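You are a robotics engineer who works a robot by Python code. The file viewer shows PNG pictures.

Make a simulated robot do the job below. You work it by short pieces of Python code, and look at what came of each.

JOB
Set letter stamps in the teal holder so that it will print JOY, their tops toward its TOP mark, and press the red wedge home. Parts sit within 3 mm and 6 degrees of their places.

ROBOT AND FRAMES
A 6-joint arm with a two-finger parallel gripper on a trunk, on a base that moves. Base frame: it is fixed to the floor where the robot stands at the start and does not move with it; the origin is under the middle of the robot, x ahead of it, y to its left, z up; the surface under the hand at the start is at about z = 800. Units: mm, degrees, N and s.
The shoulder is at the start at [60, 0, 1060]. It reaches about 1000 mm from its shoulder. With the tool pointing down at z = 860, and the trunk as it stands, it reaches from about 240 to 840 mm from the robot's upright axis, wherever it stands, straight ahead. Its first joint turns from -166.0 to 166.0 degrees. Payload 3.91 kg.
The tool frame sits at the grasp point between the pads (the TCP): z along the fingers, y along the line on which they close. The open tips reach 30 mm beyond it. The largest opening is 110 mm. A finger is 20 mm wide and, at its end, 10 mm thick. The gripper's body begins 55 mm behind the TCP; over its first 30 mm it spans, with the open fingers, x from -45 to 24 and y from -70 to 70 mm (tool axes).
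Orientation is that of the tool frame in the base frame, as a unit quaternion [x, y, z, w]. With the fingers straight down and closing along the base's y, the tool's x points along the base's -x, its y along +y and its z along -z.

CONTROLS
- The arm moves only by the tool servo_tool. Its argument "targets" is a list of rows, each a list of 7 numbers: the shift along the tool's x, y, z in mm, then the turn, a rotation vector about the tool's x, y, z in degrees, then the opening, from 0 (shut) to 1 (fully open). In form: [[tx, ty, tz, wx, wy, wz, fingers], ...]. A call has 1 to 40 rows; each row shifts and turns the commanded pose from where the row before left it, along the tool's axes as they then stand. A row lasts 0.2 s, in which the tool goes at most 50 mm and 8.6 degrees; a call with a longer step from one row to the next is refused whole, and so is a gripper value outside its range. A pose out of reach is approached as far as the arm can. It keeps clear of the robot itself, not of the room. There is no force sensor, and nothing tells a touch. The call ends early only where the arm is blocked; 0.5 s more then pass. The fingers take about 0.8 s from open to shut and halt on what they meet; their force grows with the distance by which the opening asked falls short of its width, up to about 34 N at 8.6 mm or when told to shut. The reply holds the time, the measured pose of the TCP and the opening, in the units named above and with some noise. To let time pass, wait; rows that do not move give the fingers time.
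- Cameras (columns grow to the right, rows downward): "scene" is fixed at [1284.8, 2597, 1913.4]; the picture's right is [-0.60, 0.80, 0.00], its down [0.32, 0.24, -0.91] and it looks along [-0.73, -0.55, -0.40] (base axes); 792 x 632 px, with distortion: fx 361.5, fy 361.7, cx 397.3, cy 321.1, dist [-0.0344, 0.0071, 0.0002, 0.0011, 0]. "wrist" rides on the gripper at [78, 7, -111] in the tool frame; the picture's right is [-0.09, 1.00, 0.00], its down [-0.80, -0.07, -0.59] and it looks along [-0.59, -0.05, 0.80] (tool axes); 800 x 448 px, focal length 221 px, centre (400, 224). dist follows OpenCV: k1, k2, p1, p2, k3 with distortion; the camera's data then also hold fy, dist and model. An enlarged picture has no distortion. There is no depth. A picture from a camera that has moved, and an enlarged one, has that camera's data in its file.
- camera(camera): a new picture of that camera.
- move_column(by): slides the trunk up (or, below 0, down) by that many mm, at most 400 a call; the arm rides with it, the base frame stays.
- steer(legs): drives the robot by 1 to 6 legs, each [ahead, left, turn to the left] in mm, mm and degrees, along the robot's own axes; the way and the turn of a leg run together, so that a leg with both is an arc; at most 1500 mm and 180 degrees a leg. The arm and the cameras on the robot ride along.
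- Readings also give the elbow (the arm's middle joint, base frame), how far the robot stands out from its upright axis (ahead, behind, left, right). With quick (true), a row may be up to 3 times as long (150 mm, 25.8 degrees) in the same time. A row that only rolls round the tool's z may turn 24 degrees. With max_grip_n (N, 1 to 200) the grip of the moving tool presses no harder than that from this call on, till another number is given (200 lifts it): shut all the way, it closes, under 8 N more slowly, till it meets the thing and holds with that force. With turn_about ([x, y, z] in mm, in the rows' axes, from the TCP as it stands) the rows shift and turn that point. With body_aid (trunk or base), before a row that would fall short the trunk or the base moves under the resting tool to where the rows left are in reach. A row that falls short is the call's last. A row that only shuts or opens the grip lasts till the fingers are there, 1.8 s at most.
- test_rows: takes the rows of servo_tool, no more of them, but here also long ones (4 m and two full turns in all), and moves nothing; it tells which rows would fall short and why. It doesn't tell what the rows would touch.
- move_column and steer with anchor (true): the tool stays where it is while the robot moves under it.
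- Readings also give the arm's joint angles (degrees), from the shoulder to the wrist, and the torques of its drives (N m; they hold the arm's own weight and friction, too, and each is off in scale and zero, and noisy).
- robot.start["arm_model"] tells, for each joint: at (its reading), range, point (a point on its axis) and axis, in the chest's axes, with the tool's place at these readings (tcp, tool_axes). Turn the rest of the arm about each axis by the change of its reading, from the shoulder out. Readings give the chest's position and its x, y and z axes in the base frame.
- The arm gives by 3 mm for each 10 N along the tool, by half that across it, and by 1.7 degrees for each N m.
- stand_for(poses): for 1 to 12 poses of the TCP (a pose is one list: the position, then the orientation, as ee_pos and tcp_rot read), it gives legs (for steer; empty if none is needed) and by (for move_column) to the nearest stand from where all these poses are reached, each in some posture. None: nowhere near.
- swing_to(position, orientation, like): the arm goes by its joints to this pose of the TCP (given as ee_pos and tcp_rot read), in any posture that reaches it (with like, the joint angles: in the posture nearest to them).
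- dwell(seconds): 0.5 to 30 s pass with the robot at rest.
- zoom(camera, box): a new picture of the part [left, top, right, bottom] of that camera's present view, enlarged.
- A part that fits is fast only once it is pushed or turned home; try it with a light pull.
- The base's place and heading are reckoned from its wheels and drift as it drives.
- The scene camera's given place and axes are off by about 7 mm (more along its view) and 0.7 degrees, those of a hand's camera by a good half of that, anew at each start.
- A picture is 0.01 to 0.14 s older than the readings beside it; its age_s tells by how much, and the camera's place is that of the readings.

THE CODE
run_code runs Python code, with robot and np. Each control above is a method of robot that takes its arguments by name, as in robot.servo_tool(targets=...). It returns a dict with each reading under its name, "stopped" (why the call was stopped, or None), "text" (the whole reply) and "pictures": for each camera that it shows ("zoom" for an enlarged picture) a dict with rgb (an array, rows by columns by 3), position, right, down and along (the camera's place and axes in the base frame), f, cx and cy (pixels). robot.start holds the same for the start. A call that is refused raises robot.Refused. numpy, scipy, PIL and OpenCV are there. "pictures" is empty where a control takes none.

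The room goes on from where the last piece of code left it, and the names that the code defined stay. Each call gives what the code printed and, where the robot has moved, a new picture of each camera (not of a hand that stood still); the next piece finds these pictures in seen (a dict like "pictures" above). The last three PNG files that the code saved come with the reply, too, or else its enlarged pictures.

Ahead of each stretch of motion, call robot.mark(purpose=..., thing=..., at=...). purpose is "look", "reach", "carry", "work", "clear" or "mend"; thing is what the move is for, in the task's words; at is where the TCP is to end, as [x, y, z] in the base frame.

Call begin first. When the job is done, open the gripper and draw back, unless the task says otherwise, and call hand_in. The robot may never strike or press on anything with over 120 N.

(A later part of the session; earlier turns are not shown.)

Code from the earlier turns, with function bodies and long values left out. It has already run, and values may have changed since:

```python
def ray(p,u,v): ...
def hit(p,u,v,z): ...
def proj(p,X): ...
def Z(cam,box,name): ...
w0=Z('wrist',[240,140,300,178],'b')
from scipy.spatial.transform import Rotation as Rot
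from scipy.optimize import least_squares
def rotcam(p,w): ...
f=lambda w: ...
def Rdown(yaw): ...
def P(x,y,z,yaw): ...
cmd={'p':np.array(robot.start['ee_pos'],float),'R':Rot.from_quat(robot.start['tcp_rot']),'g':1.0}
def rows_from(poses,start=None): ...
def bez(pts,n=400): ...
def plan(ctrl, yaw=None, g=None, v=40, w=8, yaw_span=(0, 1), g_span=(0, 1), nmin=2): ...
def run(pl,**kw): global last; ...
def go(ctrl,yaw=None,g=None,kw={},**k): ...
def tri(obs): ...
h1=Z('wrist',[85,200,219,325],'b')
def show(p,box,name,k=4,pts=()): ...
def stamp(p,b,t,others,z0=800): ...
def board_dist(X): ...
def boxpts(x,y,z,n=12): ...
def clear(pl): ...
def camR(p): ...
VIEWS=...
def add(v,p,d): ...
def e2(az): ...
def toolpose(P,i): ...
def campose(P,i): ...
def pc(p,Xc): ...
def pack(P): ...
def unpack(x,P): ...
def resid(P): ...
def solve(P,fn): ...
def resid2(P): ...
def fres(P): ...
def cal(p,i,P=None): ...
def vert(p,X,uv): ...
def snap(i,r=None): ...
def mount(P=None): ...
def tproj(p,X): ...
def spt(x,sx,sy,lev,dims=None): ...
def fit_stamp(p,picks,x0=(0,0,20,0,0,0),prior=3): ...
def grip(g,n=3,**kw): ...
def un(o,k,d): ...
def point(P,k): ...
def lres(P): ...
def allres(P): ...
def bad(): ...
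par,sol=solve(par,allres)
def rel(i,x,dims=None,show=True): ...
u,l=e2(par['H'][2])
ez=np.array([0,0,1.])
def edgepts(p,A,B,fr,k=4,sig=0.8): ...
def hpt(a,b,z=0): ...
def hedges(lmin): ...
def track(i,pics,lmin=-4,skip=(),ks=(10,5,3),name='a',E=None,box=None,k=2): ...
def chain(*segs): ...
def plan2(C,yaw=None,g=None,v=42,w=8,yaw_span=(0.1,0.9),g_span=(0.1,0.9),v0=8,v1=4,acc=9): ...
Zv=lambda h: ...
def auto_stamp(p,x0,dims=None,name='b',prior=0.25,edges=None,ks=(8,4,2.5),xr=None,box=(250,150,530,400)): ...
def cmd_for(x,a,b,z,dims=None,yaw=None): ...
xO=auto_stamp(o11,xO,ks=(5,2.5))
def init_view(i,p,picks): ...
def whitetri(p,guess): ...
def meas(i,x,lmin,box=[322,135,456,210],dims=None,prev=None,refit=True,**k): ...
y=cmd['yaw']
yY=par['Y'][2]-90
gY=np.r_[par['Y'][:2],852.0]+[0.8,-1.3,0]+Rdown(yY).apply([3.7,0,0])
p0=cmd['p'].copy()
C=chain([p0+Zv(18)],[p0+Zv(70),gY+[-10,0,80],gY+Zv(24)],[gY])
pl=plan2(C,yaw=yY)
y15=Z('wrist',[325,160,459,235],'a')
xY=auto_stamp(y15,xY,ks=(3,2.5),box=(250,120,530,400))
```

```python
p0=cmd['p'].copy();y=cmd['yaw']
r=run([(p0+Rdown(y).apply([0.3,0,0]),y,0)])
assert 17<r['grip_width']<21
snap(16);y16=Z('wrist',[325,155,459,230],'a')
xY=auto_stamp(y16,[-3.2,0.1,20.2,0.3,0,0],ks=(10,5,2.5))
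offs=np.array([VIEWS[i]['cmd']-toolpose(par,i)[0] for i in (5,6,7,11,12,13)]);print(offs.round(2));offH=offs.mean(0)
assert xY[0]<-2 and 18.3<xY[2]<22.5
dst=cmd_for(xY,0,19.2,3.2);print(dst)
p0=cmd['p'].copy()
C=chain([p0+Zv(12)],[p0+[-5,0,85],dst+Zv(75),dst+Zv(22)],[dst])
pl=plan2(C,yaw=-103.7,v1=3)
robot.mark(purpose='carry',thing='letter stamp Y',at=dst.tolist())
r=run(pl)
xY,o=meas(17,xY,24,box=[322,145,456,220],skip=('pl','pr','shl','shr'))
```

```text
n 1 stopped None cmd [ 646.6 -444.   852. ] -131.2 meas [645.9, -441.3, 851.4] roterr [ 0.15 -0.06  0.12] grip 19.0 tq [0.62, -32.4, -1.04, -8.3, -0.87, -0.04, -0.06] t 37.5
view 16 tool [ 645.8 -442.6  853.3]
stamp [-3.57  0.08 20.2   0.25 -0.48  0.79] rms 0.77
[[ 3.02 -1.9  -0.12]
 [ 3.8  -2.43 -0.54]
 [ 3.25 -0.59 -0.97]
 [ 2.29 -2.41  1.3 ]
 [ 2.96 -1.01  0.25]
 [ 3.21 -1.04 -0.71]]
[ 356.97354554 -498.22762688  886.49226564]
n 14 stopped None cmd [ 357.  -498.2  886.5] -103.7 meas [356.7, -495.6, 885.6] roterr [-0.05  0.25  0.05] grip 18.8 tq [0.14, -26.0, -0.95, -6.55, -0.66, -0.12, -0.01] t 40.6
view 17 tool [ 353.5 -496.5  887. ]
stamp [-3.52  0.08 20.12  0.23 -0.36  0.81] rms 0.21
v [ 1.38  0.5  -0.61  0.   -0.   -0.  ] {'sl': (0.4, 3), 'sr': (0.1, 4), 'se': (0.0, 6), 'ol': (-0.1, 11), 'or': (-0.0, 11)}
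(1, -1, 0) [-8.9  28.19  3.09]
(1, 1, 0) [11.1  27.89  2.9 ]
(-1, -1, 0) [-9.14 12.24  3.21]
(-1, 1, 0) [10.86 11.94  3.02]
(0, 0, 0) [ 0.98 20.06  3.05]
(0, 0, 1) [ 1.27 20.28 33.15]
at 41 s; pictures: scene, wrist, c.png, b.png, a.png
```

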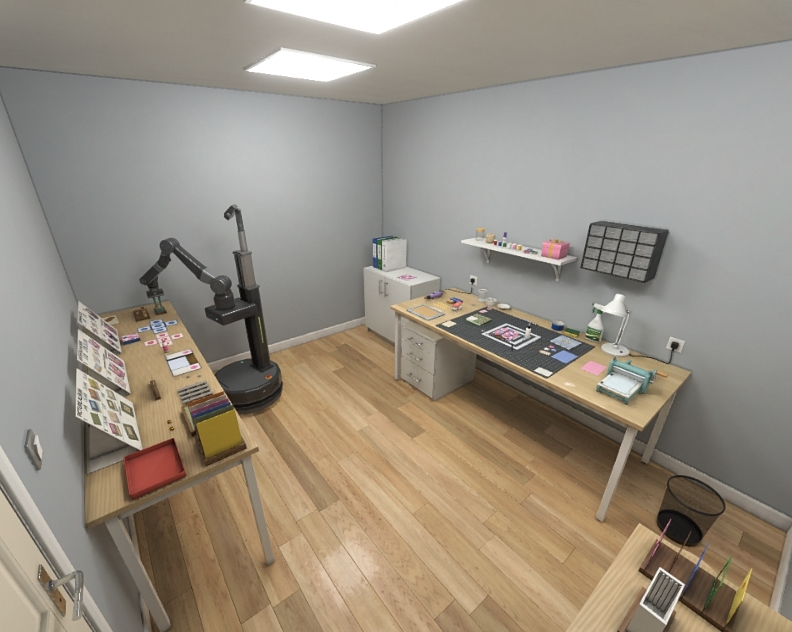

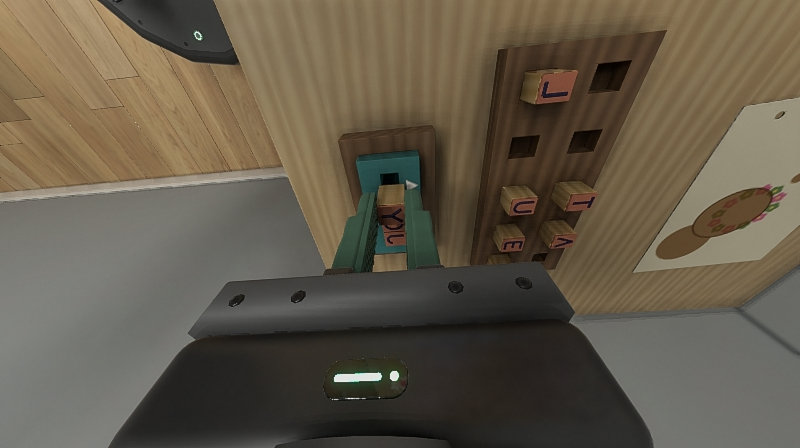

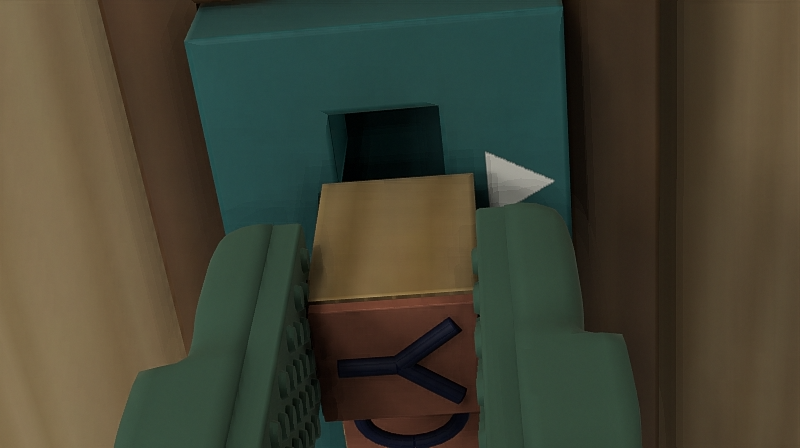

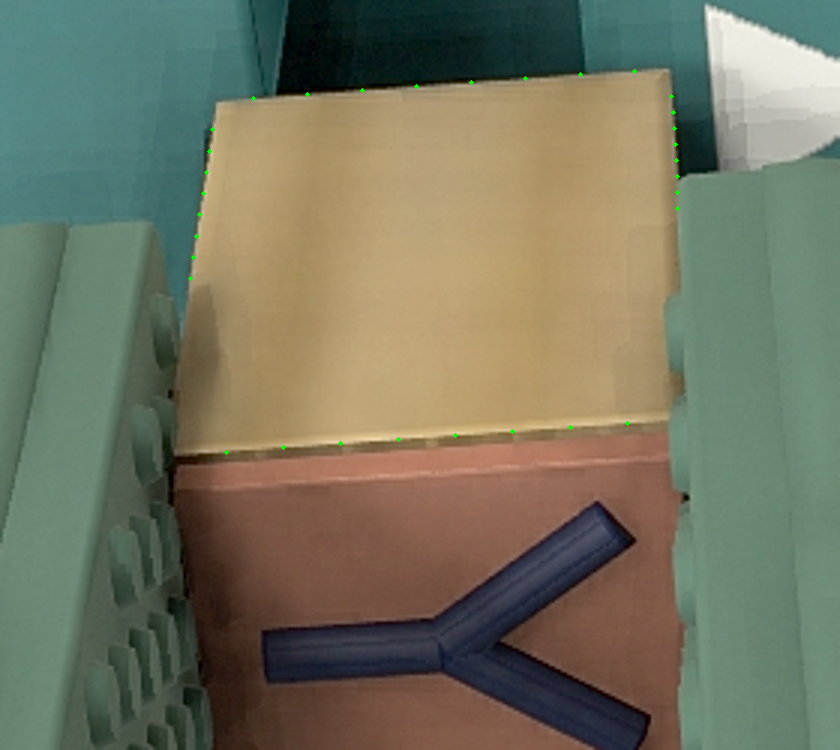

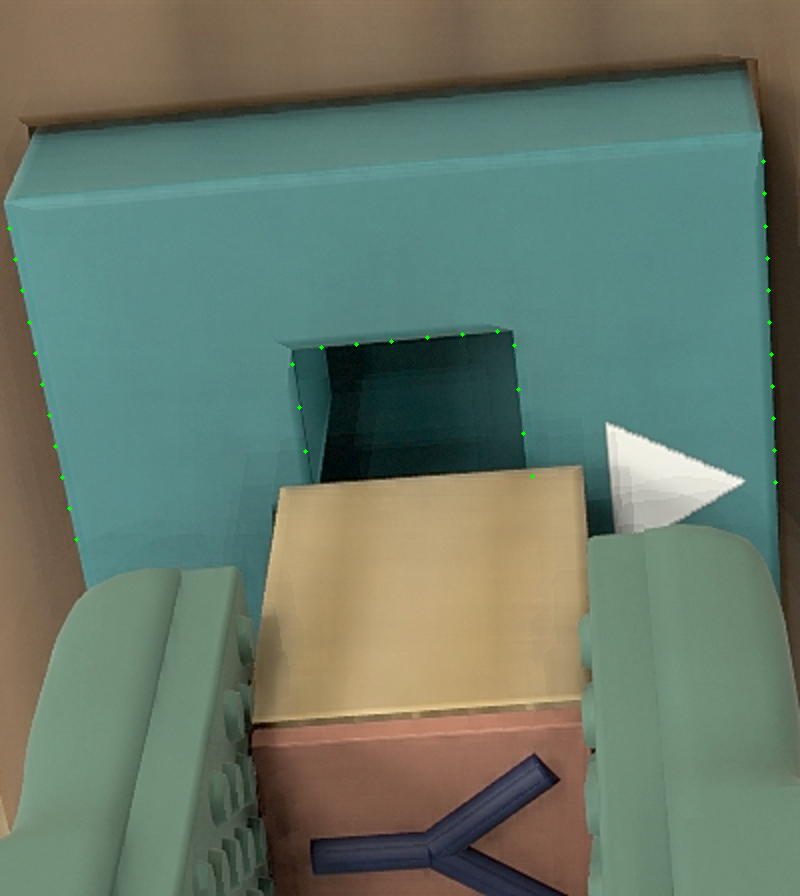

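```python
p0=cmd['p'].copy();y=cmd['yaw']+0.85;d=-u*0.65-l*3.9-ez*1.6
r=run([(p0+d*0.6,y,0),(p0+d,y,0)])
xY,o=meas(18,xY,24,box=[322,145,456,220],skip=('pl','pr','shl','shr'))
```

```text
n 2 stopped None cmd [ 355.4 -501.9  884.9] -102.8 meas [355.5, -500.0, 884.8] roterr [-0.05  0.25 -0.22] grip 18.8 tq [0.61, -26.03, -1.28, -6.22, -0.71, -0.07, -0.07] t 41.3
view 18 tool [ 354.8 -500.7  885.6]
stamp [-3.53  0.07 20.15  0.22 -0.34  0.84] rms 0.2
v [-1.19  0.41 -0.58  0.    0.01  0.01] {'sl': (0.2, 3), 'sr': (0.2, 4), 'se': (0.0, 6), 'ol': (-0.1, 11), 'or': (-0.1, 11)}
(1, -1, 0) [-9.11 23.59  1.65]
(1, 1, 0) [10.89 23.46  1.49]
(-1, -1, 0) [-9.21  7.64  1.78]
(-1, 1, 0) [10.79  7.51  1.62]
(0, 0, 0) [ 0.84 15.55  1.64]
(0, 0, 1) [ 1.08 15.79 31.73]
at 41 s; pictures: scene, wrist, c.png, b.png, a.png
```

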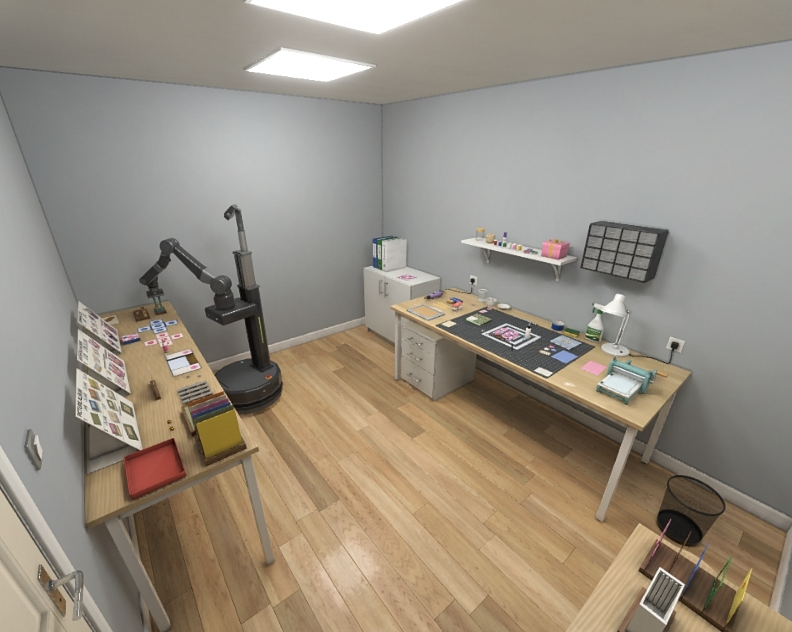

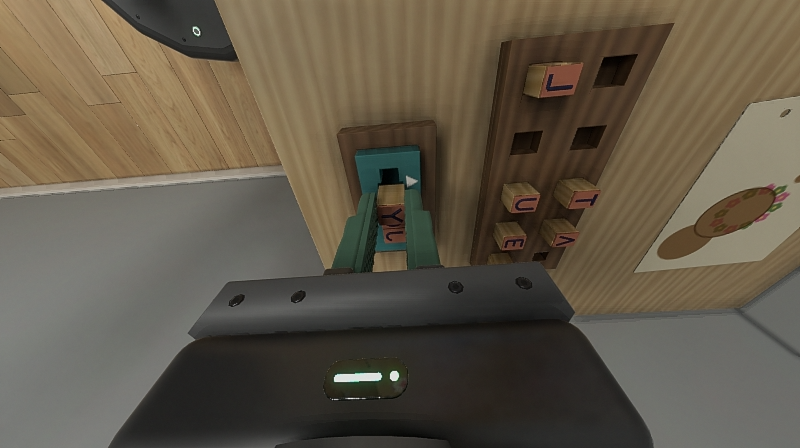

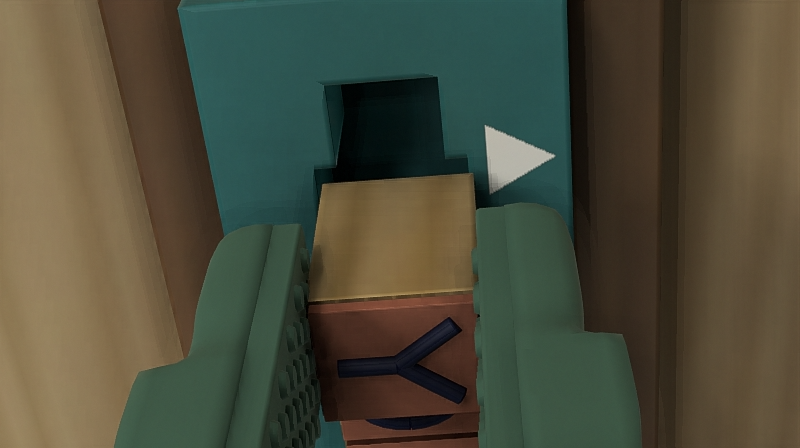

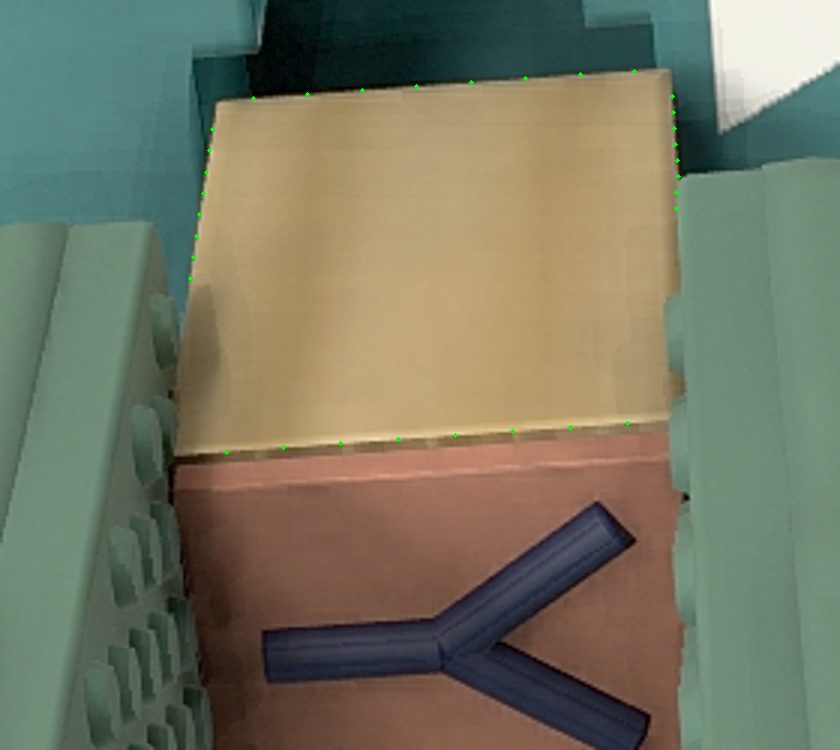

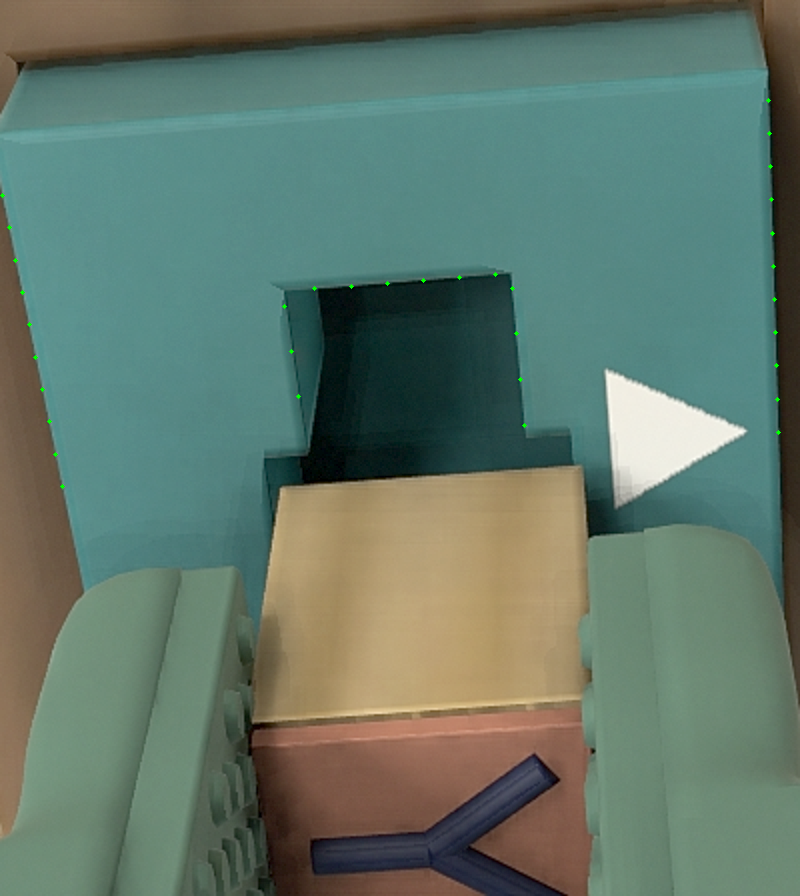

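```python
p0=cmd['p'].copy();y=cmd['yaw']+0.3;d=-u*0.85+l*0.1
r=run([(p0+d,y,0),(p0+d-ez*1.5,y,0),(p0+d-ez*3.8,y,0)])
_,o=meas(19,xY,24,box=[322,145,456,220],skip=('pl','pr'))
```

```text
n 3 stopped None cmd [ 354.6 -501.6  881.1] -102.6 meas [354.0, -500.0, 882.7] roterr [ 0.18  0.14 -0.04] grip 18.8 tq [0.46, -25.2, -0.9, -6.63, -0.81, -0.04, 0.03] t 42.4
view 19 tool [ 352.7 -500.4  883.8]
stamp [-3.58  0.06 20.22  0.21 -0.32  0.81] rms 0.17
v [-0.75 -0.56 -0.49 -0.01  0.   -0.04] {'sl': (0.2, 3), 'sr': (0.1, 4), 'se': (0.1, 6), 'shl': (-0.0, 2), 'shr': (0.4, 2), 'ol': (-0.0, 11), 'or': (-0.1, 12)}
(1, -1, 0) [-10.76  22.54  -0.03]
(1, 1, 0) [ 9.24 22.6  -0.23]
(-1, -1, 0) [-10.71   6.59   0.07]
(-1, 1, 0) [ 9.29  6.65 -0.14]
(0, 0, 0) [-0.74 14.59 -0.08]
(0, 0, 1) [-0.43 14.77 30.01]
at 42 s; pictures: scene, wrist, c.png, b.png, a.png
```

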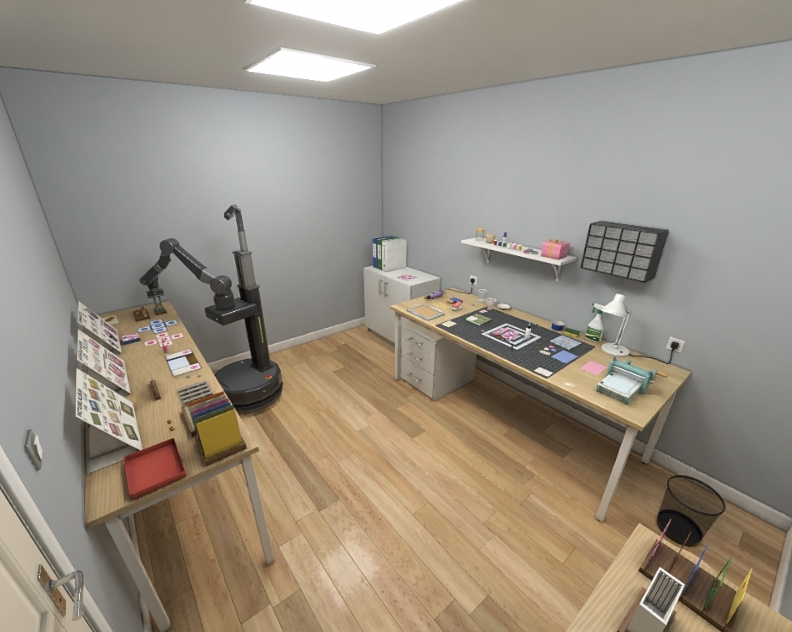

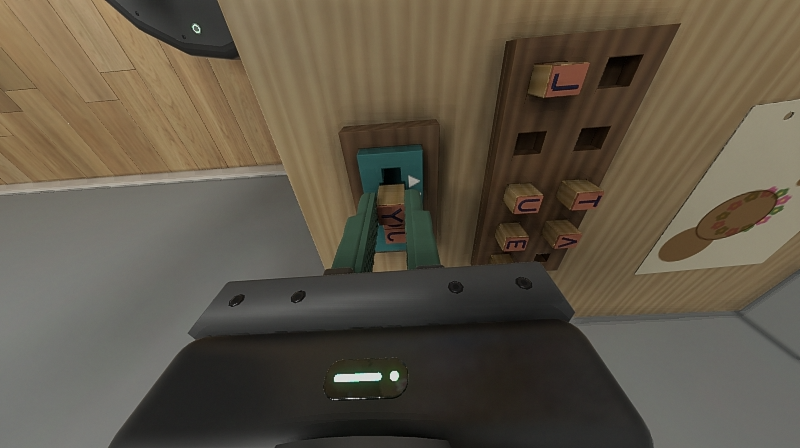

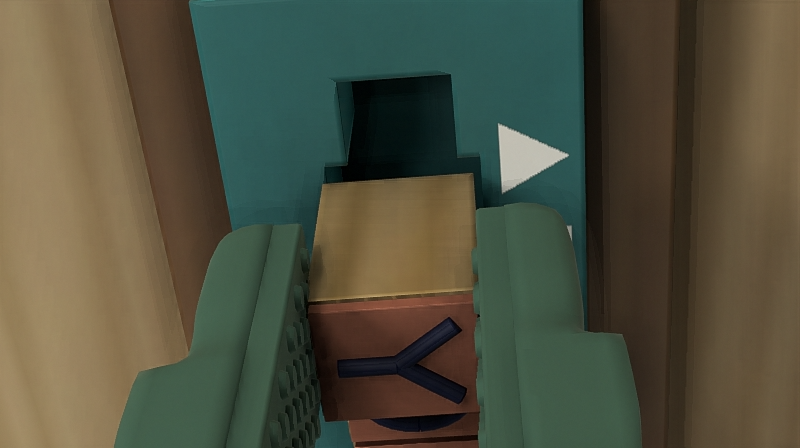

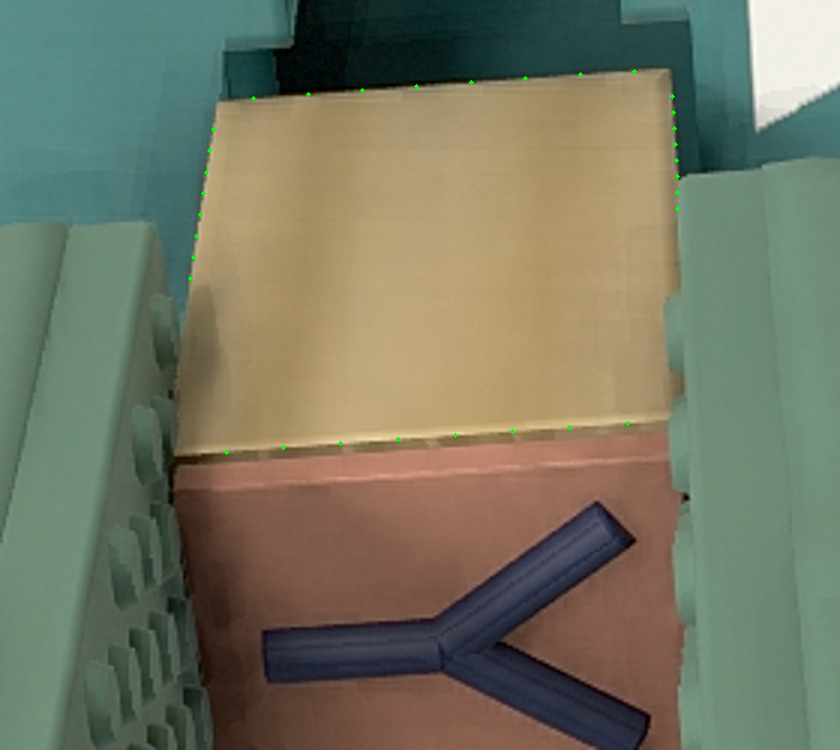

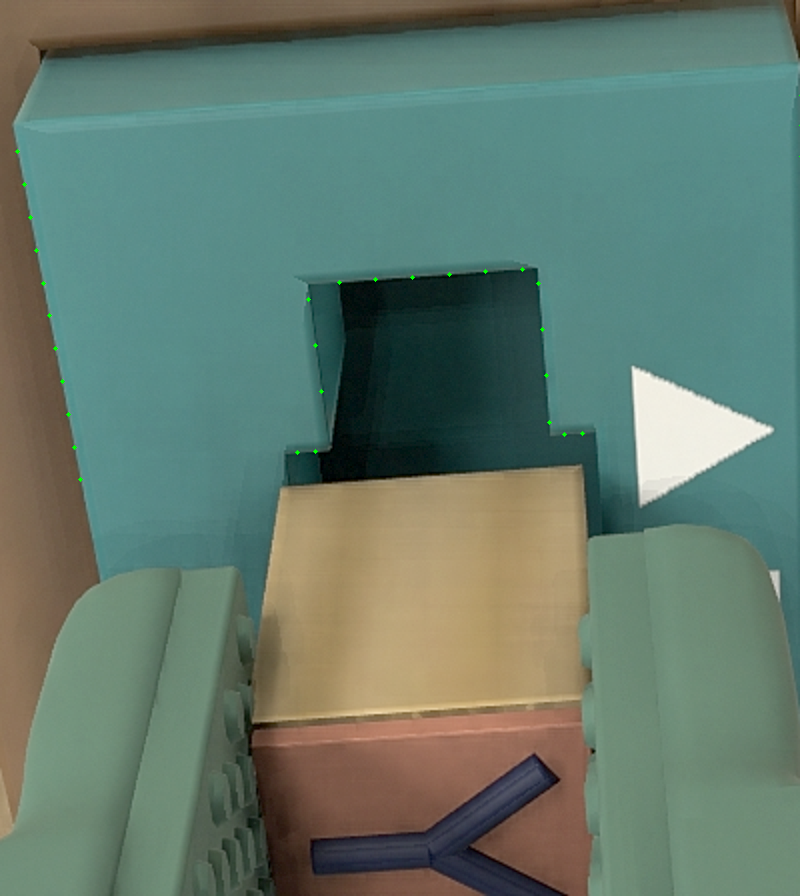

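```python
p0=cmd['p'].copy();y=cmd['yaw']
r=run([(p0+ez*0.7+u*0.3+l*0.3,y,0),(p0+ez*0.7+u*0.7+l*0.6,y,0),(p0+ez*0.6+u*1.1+l*0.7,y,0),(p0-ez*0.8+u*1.0+l*0.7,y,0)])
_,o=meas(20,xY,24,box=[322,145,456,220],skip=('pl','pr'))
```

```text
n 4 stopped None cmd [ 355.8 -501.1  880.3] -102.6 meas [355.3, -499.5, 880.8] roterr [ 0.11  0.23 -0.04] grip 18.8 tq [1.13, -26.14, -1.03, -6.93, -0.58, -0.14, -0.07] t 43.5
view 20 tool [ 353.4 -500.1  880.4]
stamp [-3.47  0.09 20.05  0.19 -0.32  0.77] rms 0.4
v [-0.39 -0.09  0.34 -0.    0.01  0.02] {'sl': (0.3, 3), 'sr': (0.1, 4), 'se': (0.1, 6), 'shl': (-0.4, 2), 'shr': (-0.0, 2), 'ol': (-0.1, 11), 'or': (-0.0, 12)}
(1, -1, 0) [-9.9  23.57 -2.44]
(1, 1, 0) [10.1  23.62 -2.65]
(-1, -1, 0) [-9.85  7.62 -2.35]
(-1, 1, 0) [10.15  7.67 -2.56]
(0, 0, 0) [ 0.13 15.62 -2.5 ]
(0, 0, 1) [ 0.44 15.79 27.6 ]
at 44 s; pictures: scene, wrist, c.png, b.png, a.png
```

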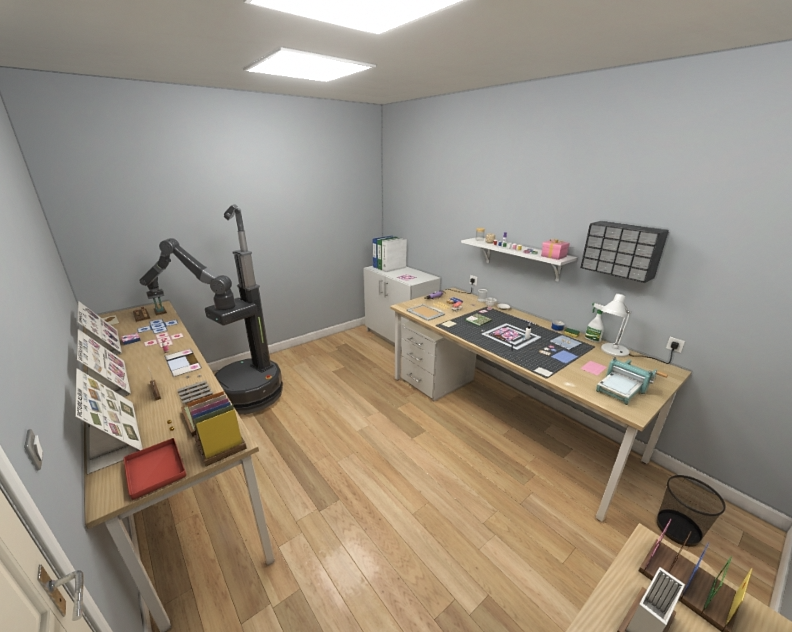

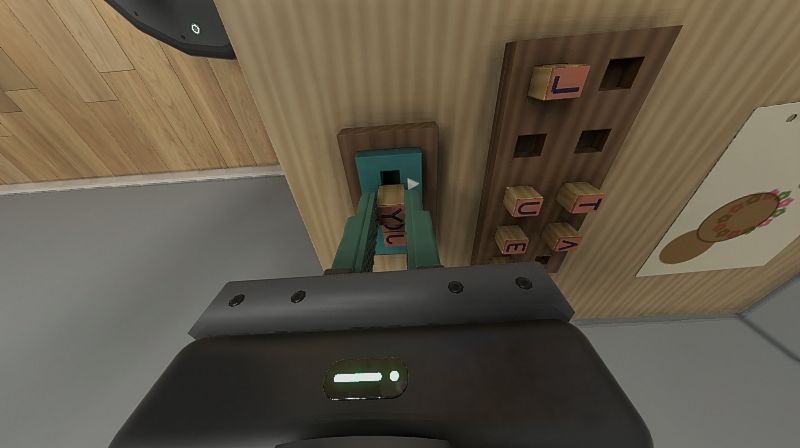

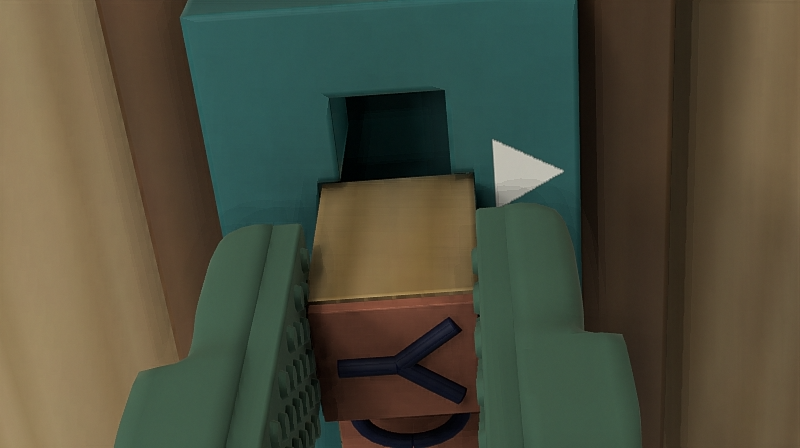

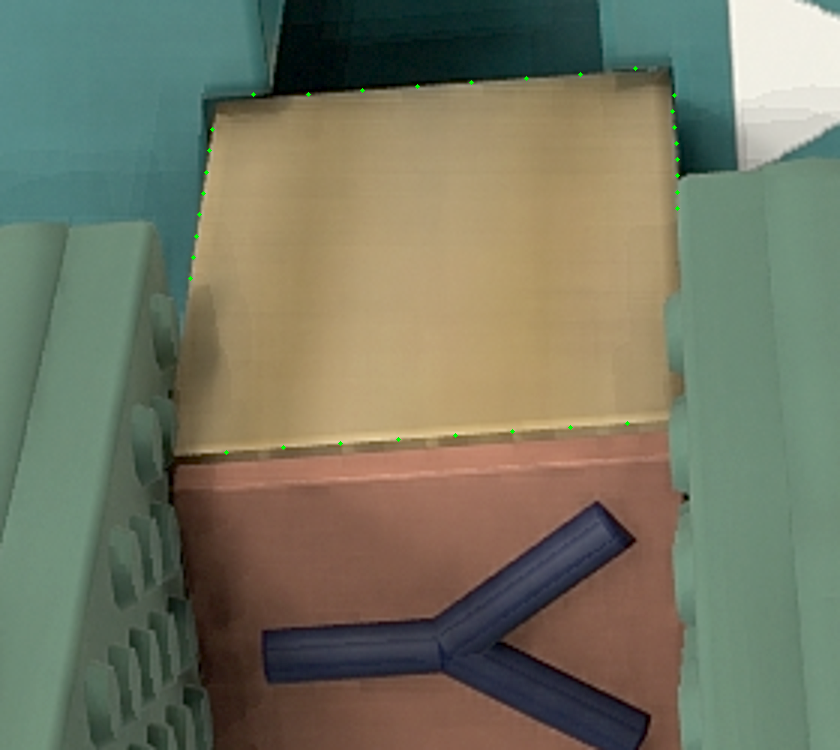

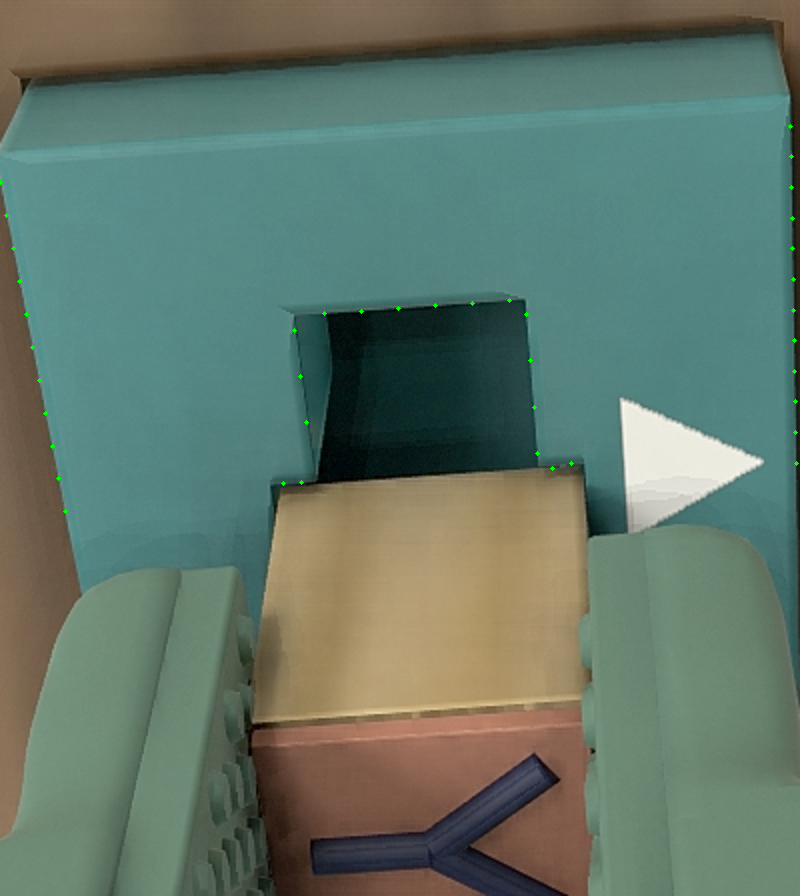

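```python
p0=cmd['p'].copy();y=cmd['yaw']
r=run([(p0-ez*2.5-u*0.1,y,0),(p0-ez*6.5-u*0.2,y,0),(p0-ez*10.5-u*0.2,y,0),(p0-ez*13.2-u*0.2-l*0.3,y,0),(p0-ez*14.4-u*0.2-l*0.8,y,0),(p0-ez*14.5-u*0.2-l*1.6,y,0)])
_,o=meas(21,xY,24,box=[322,145,456,220],skip=('pl','pr','shl','shr'),refit=False)
k21=Z('wrist',[325,185,459,260],'b')
# wedge pose from the two early views
wp={n:tri([(cal(w0,0),a),(cal(h1,1),b)])[0] for n,(a,b) in dict(t1=((373.3,240),(513.3,398.3)),t2=((364.7,323),(547.5,404.7)),t3=((278,291),(549,419.3)),t4=((286.7,207),(514.5,412))).items()}
for n in wp:print(n,wp[n].round(1))
```

```text
n 6 stopped None cmd [ 355.2 -502.6  865.8] -102.6 meas [353.6, -500.8, 866.2] roterr [ 0.2   0.3  -0.04] grip 18.8 tq [1.36, -26.78, -0.4, -7.28, -0.87, -0.31, -0.08] t 44.9
view 21 tool [ 354.  -500.9  867.2]
no triangle
v [-1.66 -0.44 -0.47 -0.    0.   -0.03] {'sl': (-0.3, 4), 'sr': (0.1, 5), 'se': (0.0, 7), 'ol': (-0.0, 12), 'or': (-0.0, 12)}
(1, -1, 0) [-10.23  22.34 -16.59]
(1, 1, 0) [  9.77  22.38 -16.79]
(-1, -1, 0) [-10.2    6.39 -16.52]
(-1, 1, 0) [  9.79   6.43 -16.72]
(0, 0, 0) [ -0.22  14.39 -16.65]
(0, 0, 1) [ 0.09 14.51 13.44]
t1 [ 324.5 -630.8  832. ]
t2 [ 336.5 -637.4  831.9]
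t3 [ 330.5 -647.9  832.4]
t4 [ 318.4 -640.8  832.4]
at 45 s; pictures: scene, wrist, c.png, a.png, b.png
```

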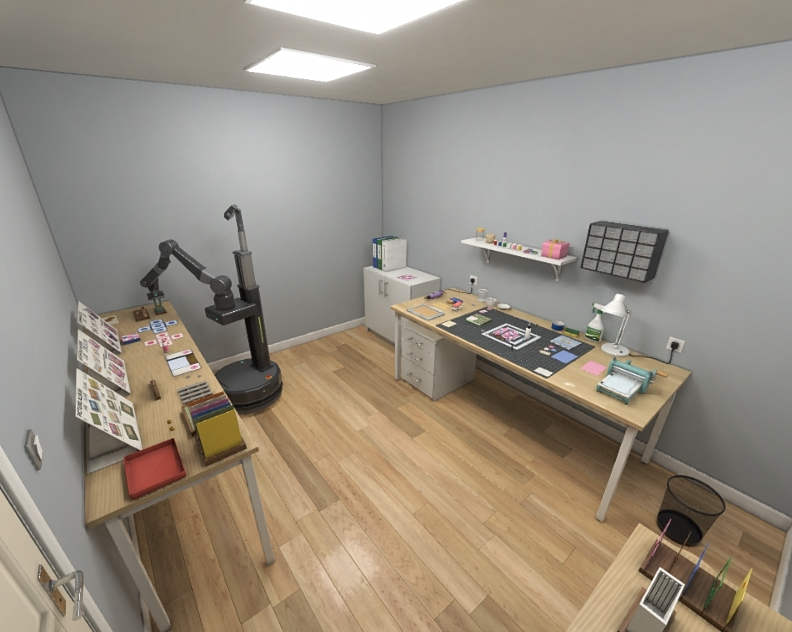

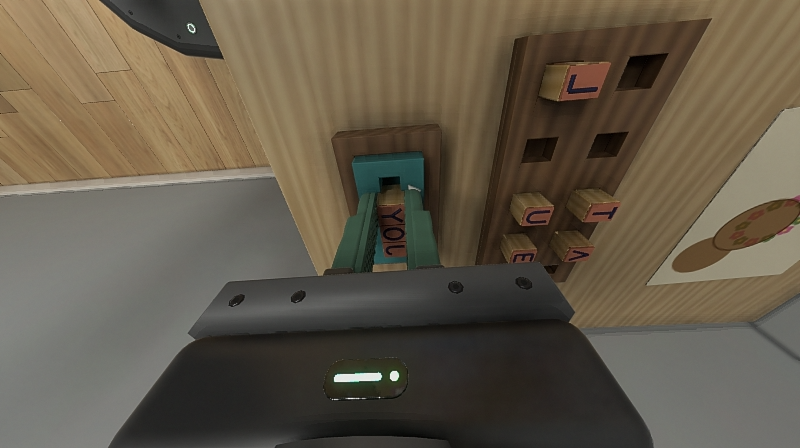

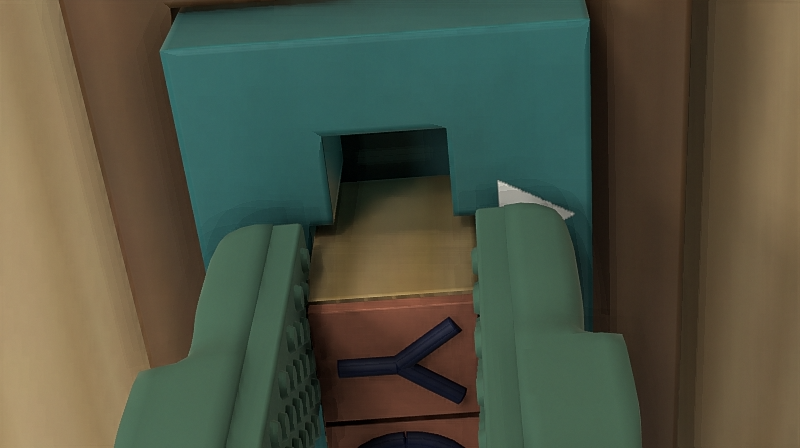

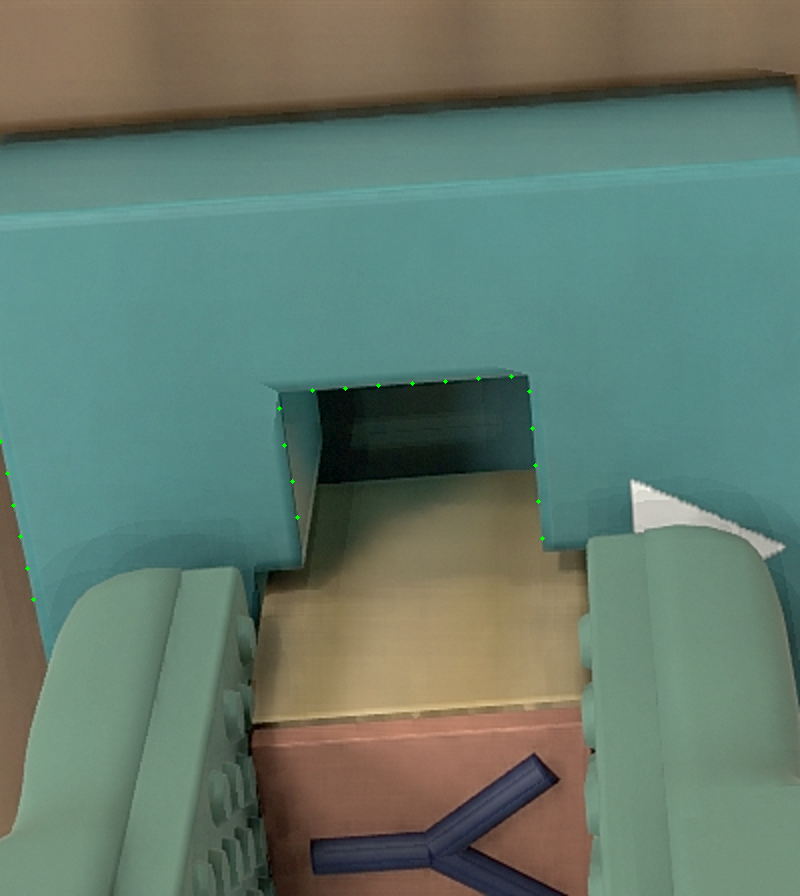

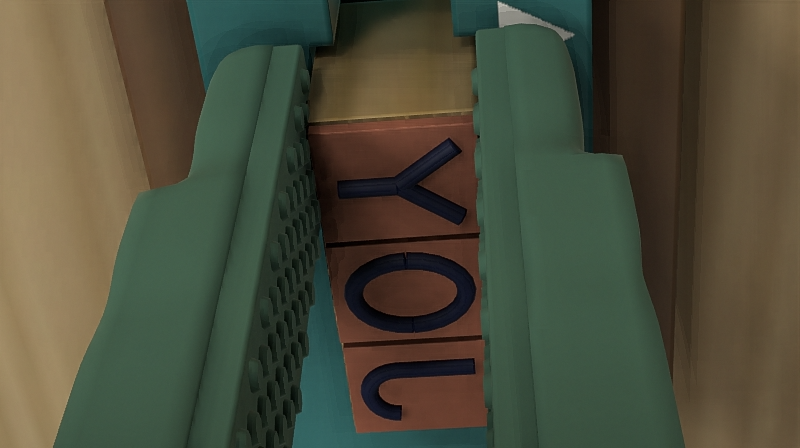

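```python
wc=np.mean(list(wp.values()),0);e=(wp['t2']-wp['t1'])+(wp['t3']-wp['t4']);f_=(wp['t1']-wp['t4'])+(wp['t2']-wp['t3'])
azw=(np.degrees(np.arctan2(e[1],e[0]))+np.degrees(np.arctan2(f_[1],f_[0]))-90)/2;print(wc,azw)
robot.mark(purpose='clear',thing='letter stamp Y',at=(cmd['p']+[0,0,30]).tolist())
r=grip(32/110,n=1)
snap(22);k22=Z('wrist',[325,170,459,265],'b')
yW=azw-90
gW=wc+Zv(19.5)+np.array([3.0,-1.6,0])+Rdown(yW).apply([5.3,0,0])
p0=cmd['p'].copy()
C=chain([p0+Zv(18)],[p0+Zv(45),gW+Zv(62),gW+Zv(24)],[gW])
pl=plan2(C,yaw=yW,yaw_span=(0.15,0.8),v=30)
print(np.array([q for q,y,g in pl]).round().tolist())
robot.mark(purpose='reach',thing='red wedge',at=gW.tolist())
r=run(pl)
snap(23);w23=Z('wrist',[325,160,459,235],'a')
```

```text
[ 327.46254942 -639.21315207  832.18636559] -30.176388182771902
n 1 stopped None cmd [ 355.2 -502.6  865.8] -102.6 meas [353.6, -501.0, 866.5] roterr [ 0.    0.   -0.11] grip 32.1 tq [0.57, -26.33, -0.48, -6.98, -0.75, 0.04, -0.12] t 45.6
view 22 tool [ 352.7 -501.4  866.7]
[[355.0, -503.0, 878.0], [354.0, -510.0, 894.0], [350.0, -536.0, 902.0], [345.0, -564.0, 904.0], [340.0, -592.0, 902.0], [336.0, -617.0, 896.0], [334.0, -634.0, 884.0], [333.0, -636.0, 869.0], [333.0, -636.0, 858.0], [333.0, -636.0, 852.0]]
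n 10 stopped None cmd [ 333.1 -636.2  851.7] -120.2 meas [330.6, -633.1, 851.9] roterr [ 0.31 -0.08  0.02] grip 32.1 tq [0.17, -31.14, -0.13, -7.86, -0.8, -0.1, -0.01] t 48.0
view 23 tool [ 330.8 -633.5  851.5]
at 48 s; pictures: scene, wrist, b.png, a.png
```

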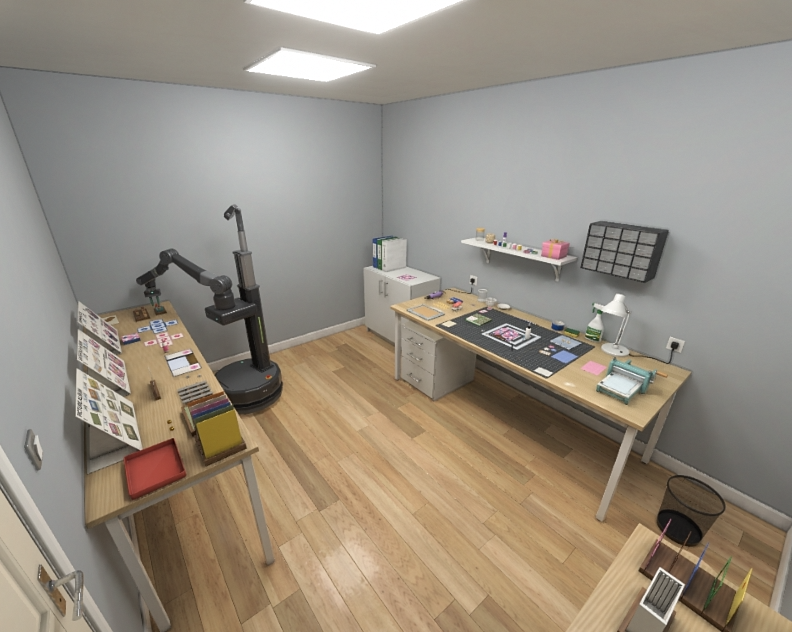

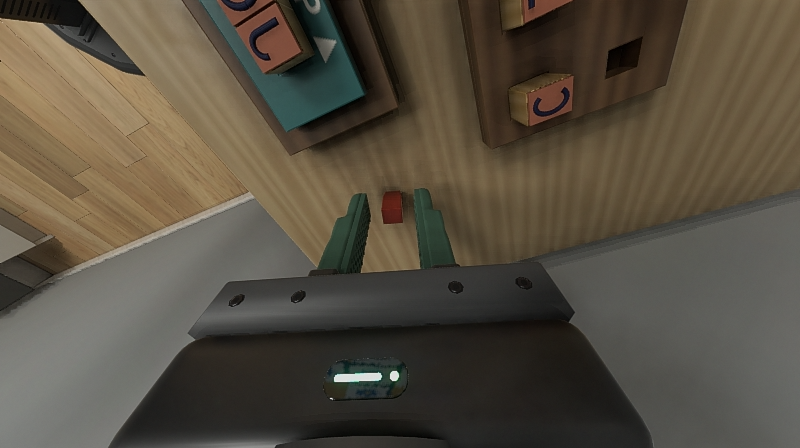

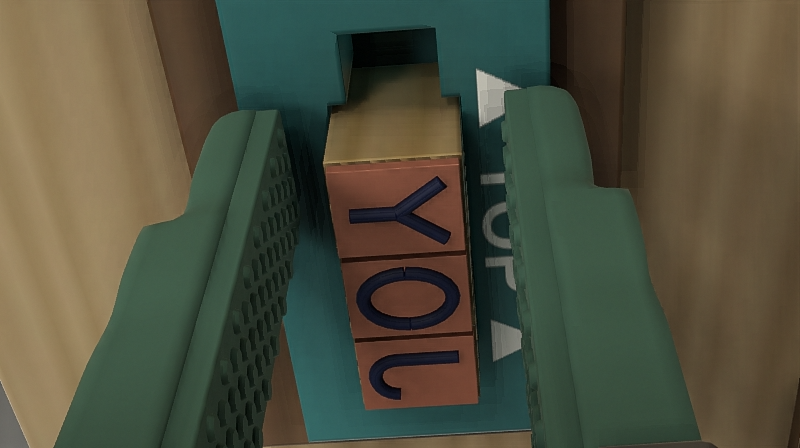

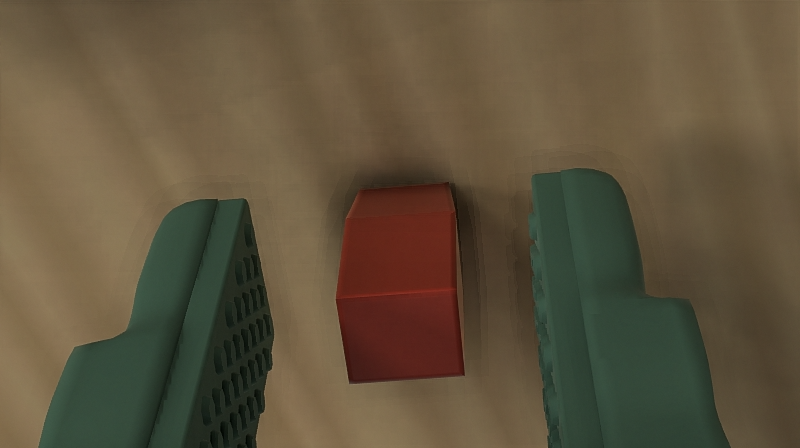

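```python
show(w23,(300,160,500,400),'a',k=4)
# wedge model: top (a across, b thick), crease at depth hc, foot (a2,b2) at depth h
def wpt(x,D,sx,sy,lev):
    a,b,z={2:(D[0],D[1],0),1:(D[0],D[6],D[2]),0:(D[3],D[4],D[5])}[lev]
    return x[:3]+Rot.from_rotvec(x[3:6],degrees=True).apply([sx*b/2,sy*a/2,z])
p23={(1,-1,0):(359,190),(1,1,0):(450,182),(1,-1,1):(346,218),(1,1,1):(455,210),(1,-1,2):(336,298),(1,1,2):(457,288),(-1,-1,2):(349,383),(-1,1,2):(464.5,375.5)}
p0w={(1,-1,2):(373.3,240),(1,1,2):(364.7,323),(-1,1,2):(278,291),(-1,-1,2):(286.7,207),(1,-1,0):(453.7,172),(-1,-1,0):(399,150.5),(1,1,0):(444.7,240),(1,-1,1):(432,200),(-1,-1,1):(351,165),(1,1,1):(422.5,276.5)}
p1w=un((490,320),6,{(1,-1,2):(138,470),(1,1,2):(345,508),(-1,1,2):(354,596),(-1,-1,2):(147,552),(1,-1,0):(452,146),(1,1,0):(614,184),(1,-1,1):(325,257),(1,1,1):(520,298)})
def fw_(z):
    x=z[:6];D=z[6:13];d=z[13:16];t,R=toolpose(par,23);t=t+d;r=[]
    for k,uv in p23.items():r.append((tproj(w23,wpt(x,D,*k))-uv)/0.7)
    for pic,v,pp,sg in((w0,0,p0w,1.5),(h1,1,p1w,0.6)):
        for k,uv in pp.items():r.append((proj(cal(pic,v),t+R.apply(wpt(x,D,*k))+(z[16:19] if v else 0))-uv)/sg)
    r.append(d/1.0);r.append(z[16:19]/0.4);r.append((x[3:5]-[0.2,0])/0.3);r.append([(D[0]-14)/0.1])
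    return np.concatenate(r)
s_=least_squares(fw_,np.r_[-5.3,0,20,0,0,0,14,12,18,12.5,8,31,12,np.zeros(6)],loss='soft_l1')
xW=s_.x[:6];WD=s_.x[6:13];print(xW.round(2),WD.round(2),s_.x[13:].round(2));print(s_.fun.round(1))
```

```text
[-5.2   0.22 19.98 -0.12 -0.16  0.35] [13.91 12.2  18.84 12.21  7.91 30.42 11.98] [-0.89 -1.13  0.58  0.04 -0.29  0.29]
[ 0.1 -1.3 -0.6  0.2 -0.4  0.5  0.6  0.1 -0.2 -0.4 -0.5  1.3  0.6  0.2
  0.3 -0.6  1.1  1.4 -0.1  0.7 -0.1 -0.4 -0.1  0.1 -0.5 -0.2  0.5 -0.3
 -1.   0.4  0.8 -1.5 -0.5 -0.4 -0.2  0.6 -0.7 -0.2 -0.2  1.6  0.5 -0.6
  1.1 -0.3 -1.8 -0.1  0.1  0.2 -0.3 -0.9  0.7  0.1 -0.9 -1.1  0.6  0.1
 -0.7  0.7 -1.1 -0.5 -0.9]
at 48 s; pictures: a.png
```

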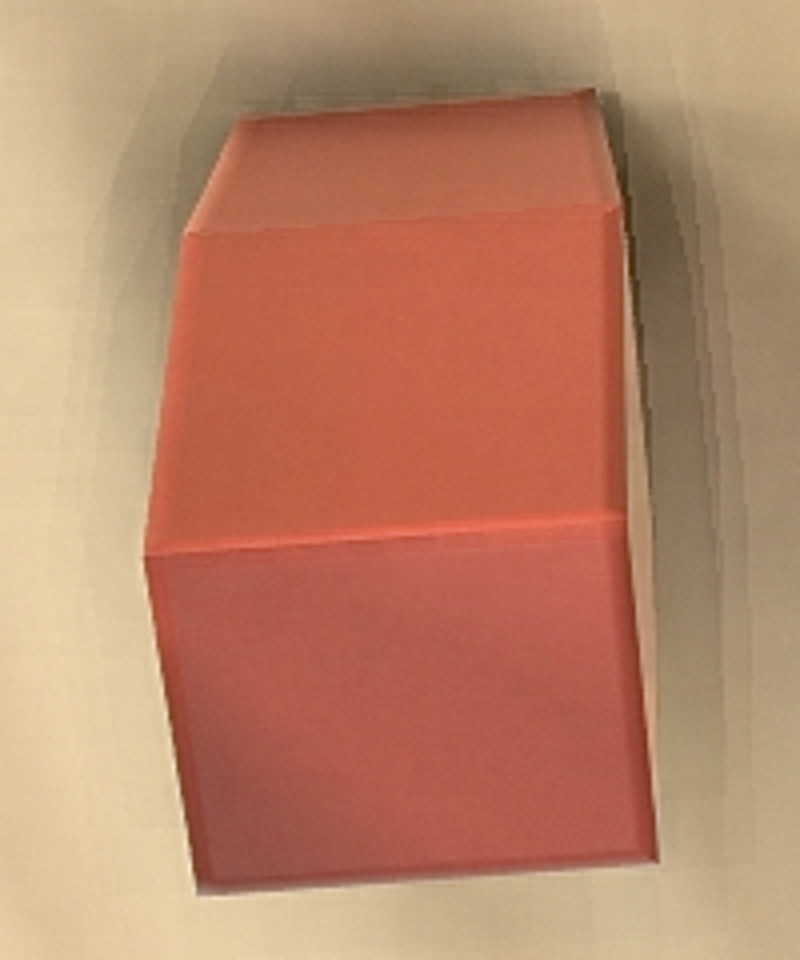

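```python
r=grip(0,n=1)
assert 11<r['grip_width']<15
snap(24);w24=Z('wrist',[325,160,459,235],'b')
Rt=toolpose(par,7)[1]
dst=hpt(0,30.3,3.0)-Rt.apply(wpt(xW,WD,0,0,0))+offH-u*0.5;print(dst)
p0=cmd['p'].copy()
C=chain([p0+Zv(25)],[p0+Zv(70),dst+Zv(50),dst+Zv(22)],[dst])
pl=plan2(C,yaw=-103.5,yaw_span=(0.15,0.8),v=28,v1=3)
print([((q-hpt(0,0))@l-5).round() for q,y,g in pl],[(q[2]-833-50.5).round() for q,y,g in pl])
robot.mark(purpose='carry',thing='red wedge',at=dst.tolist())
r=run(pl)
snap(25);w25=Z('wrist',[325,160,459,235],'a');show(w25,(280,100,520,400),'c',k=3)
```

```text
n 1 stopped None cmd [ 333.1 -636.2  851.7] -120.2 meas [330.6, -633.2, 852.0] roterr [0.36 0.07 0.02] grip 12.7 tq [0.17, -30.85, -1.46, -7.68, -0.78, -0.07, 0.0] t 49.0
view 24 tool [ 330.9 -633.6  851.6]
[ 359.120469   -485.81789395  886.39961391]
[np.float64(-123.0), np.float64(-121.0), np.float64(-102.0), np.float64(-76.0), np.float64(-49.0), np.float64(-22.0), np.float64(4.0), np.float64(24.0), np.float64(30.0), np.float64(30.0), np.float64(30.0)] [np.float64(-20.0), np.float64(1.0), np.float64(20.0), np.float64(30.0), np.float64(36.0), np.float64(39.0), np.float64(38.0), np.float64(33.0), np.float64(19.0), np.float64(8.0), np.float64(3.0)]
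n 11 stopped None cmd [ 359.1 -485.8  886.4] -103.5 meas [360.1, -483.0, 887.9] roterr [ 0.22  0.46 -0.15] grip 12.7 tq [0.32, -26.12, -0.38, -6.34, -0.79, -0.11, 0.03] t 51.5
view 25 tool [ 359.5 -483.6  889.4]
at 52 s; pictures: scene, wrist, b.png, a.png, c.png
```

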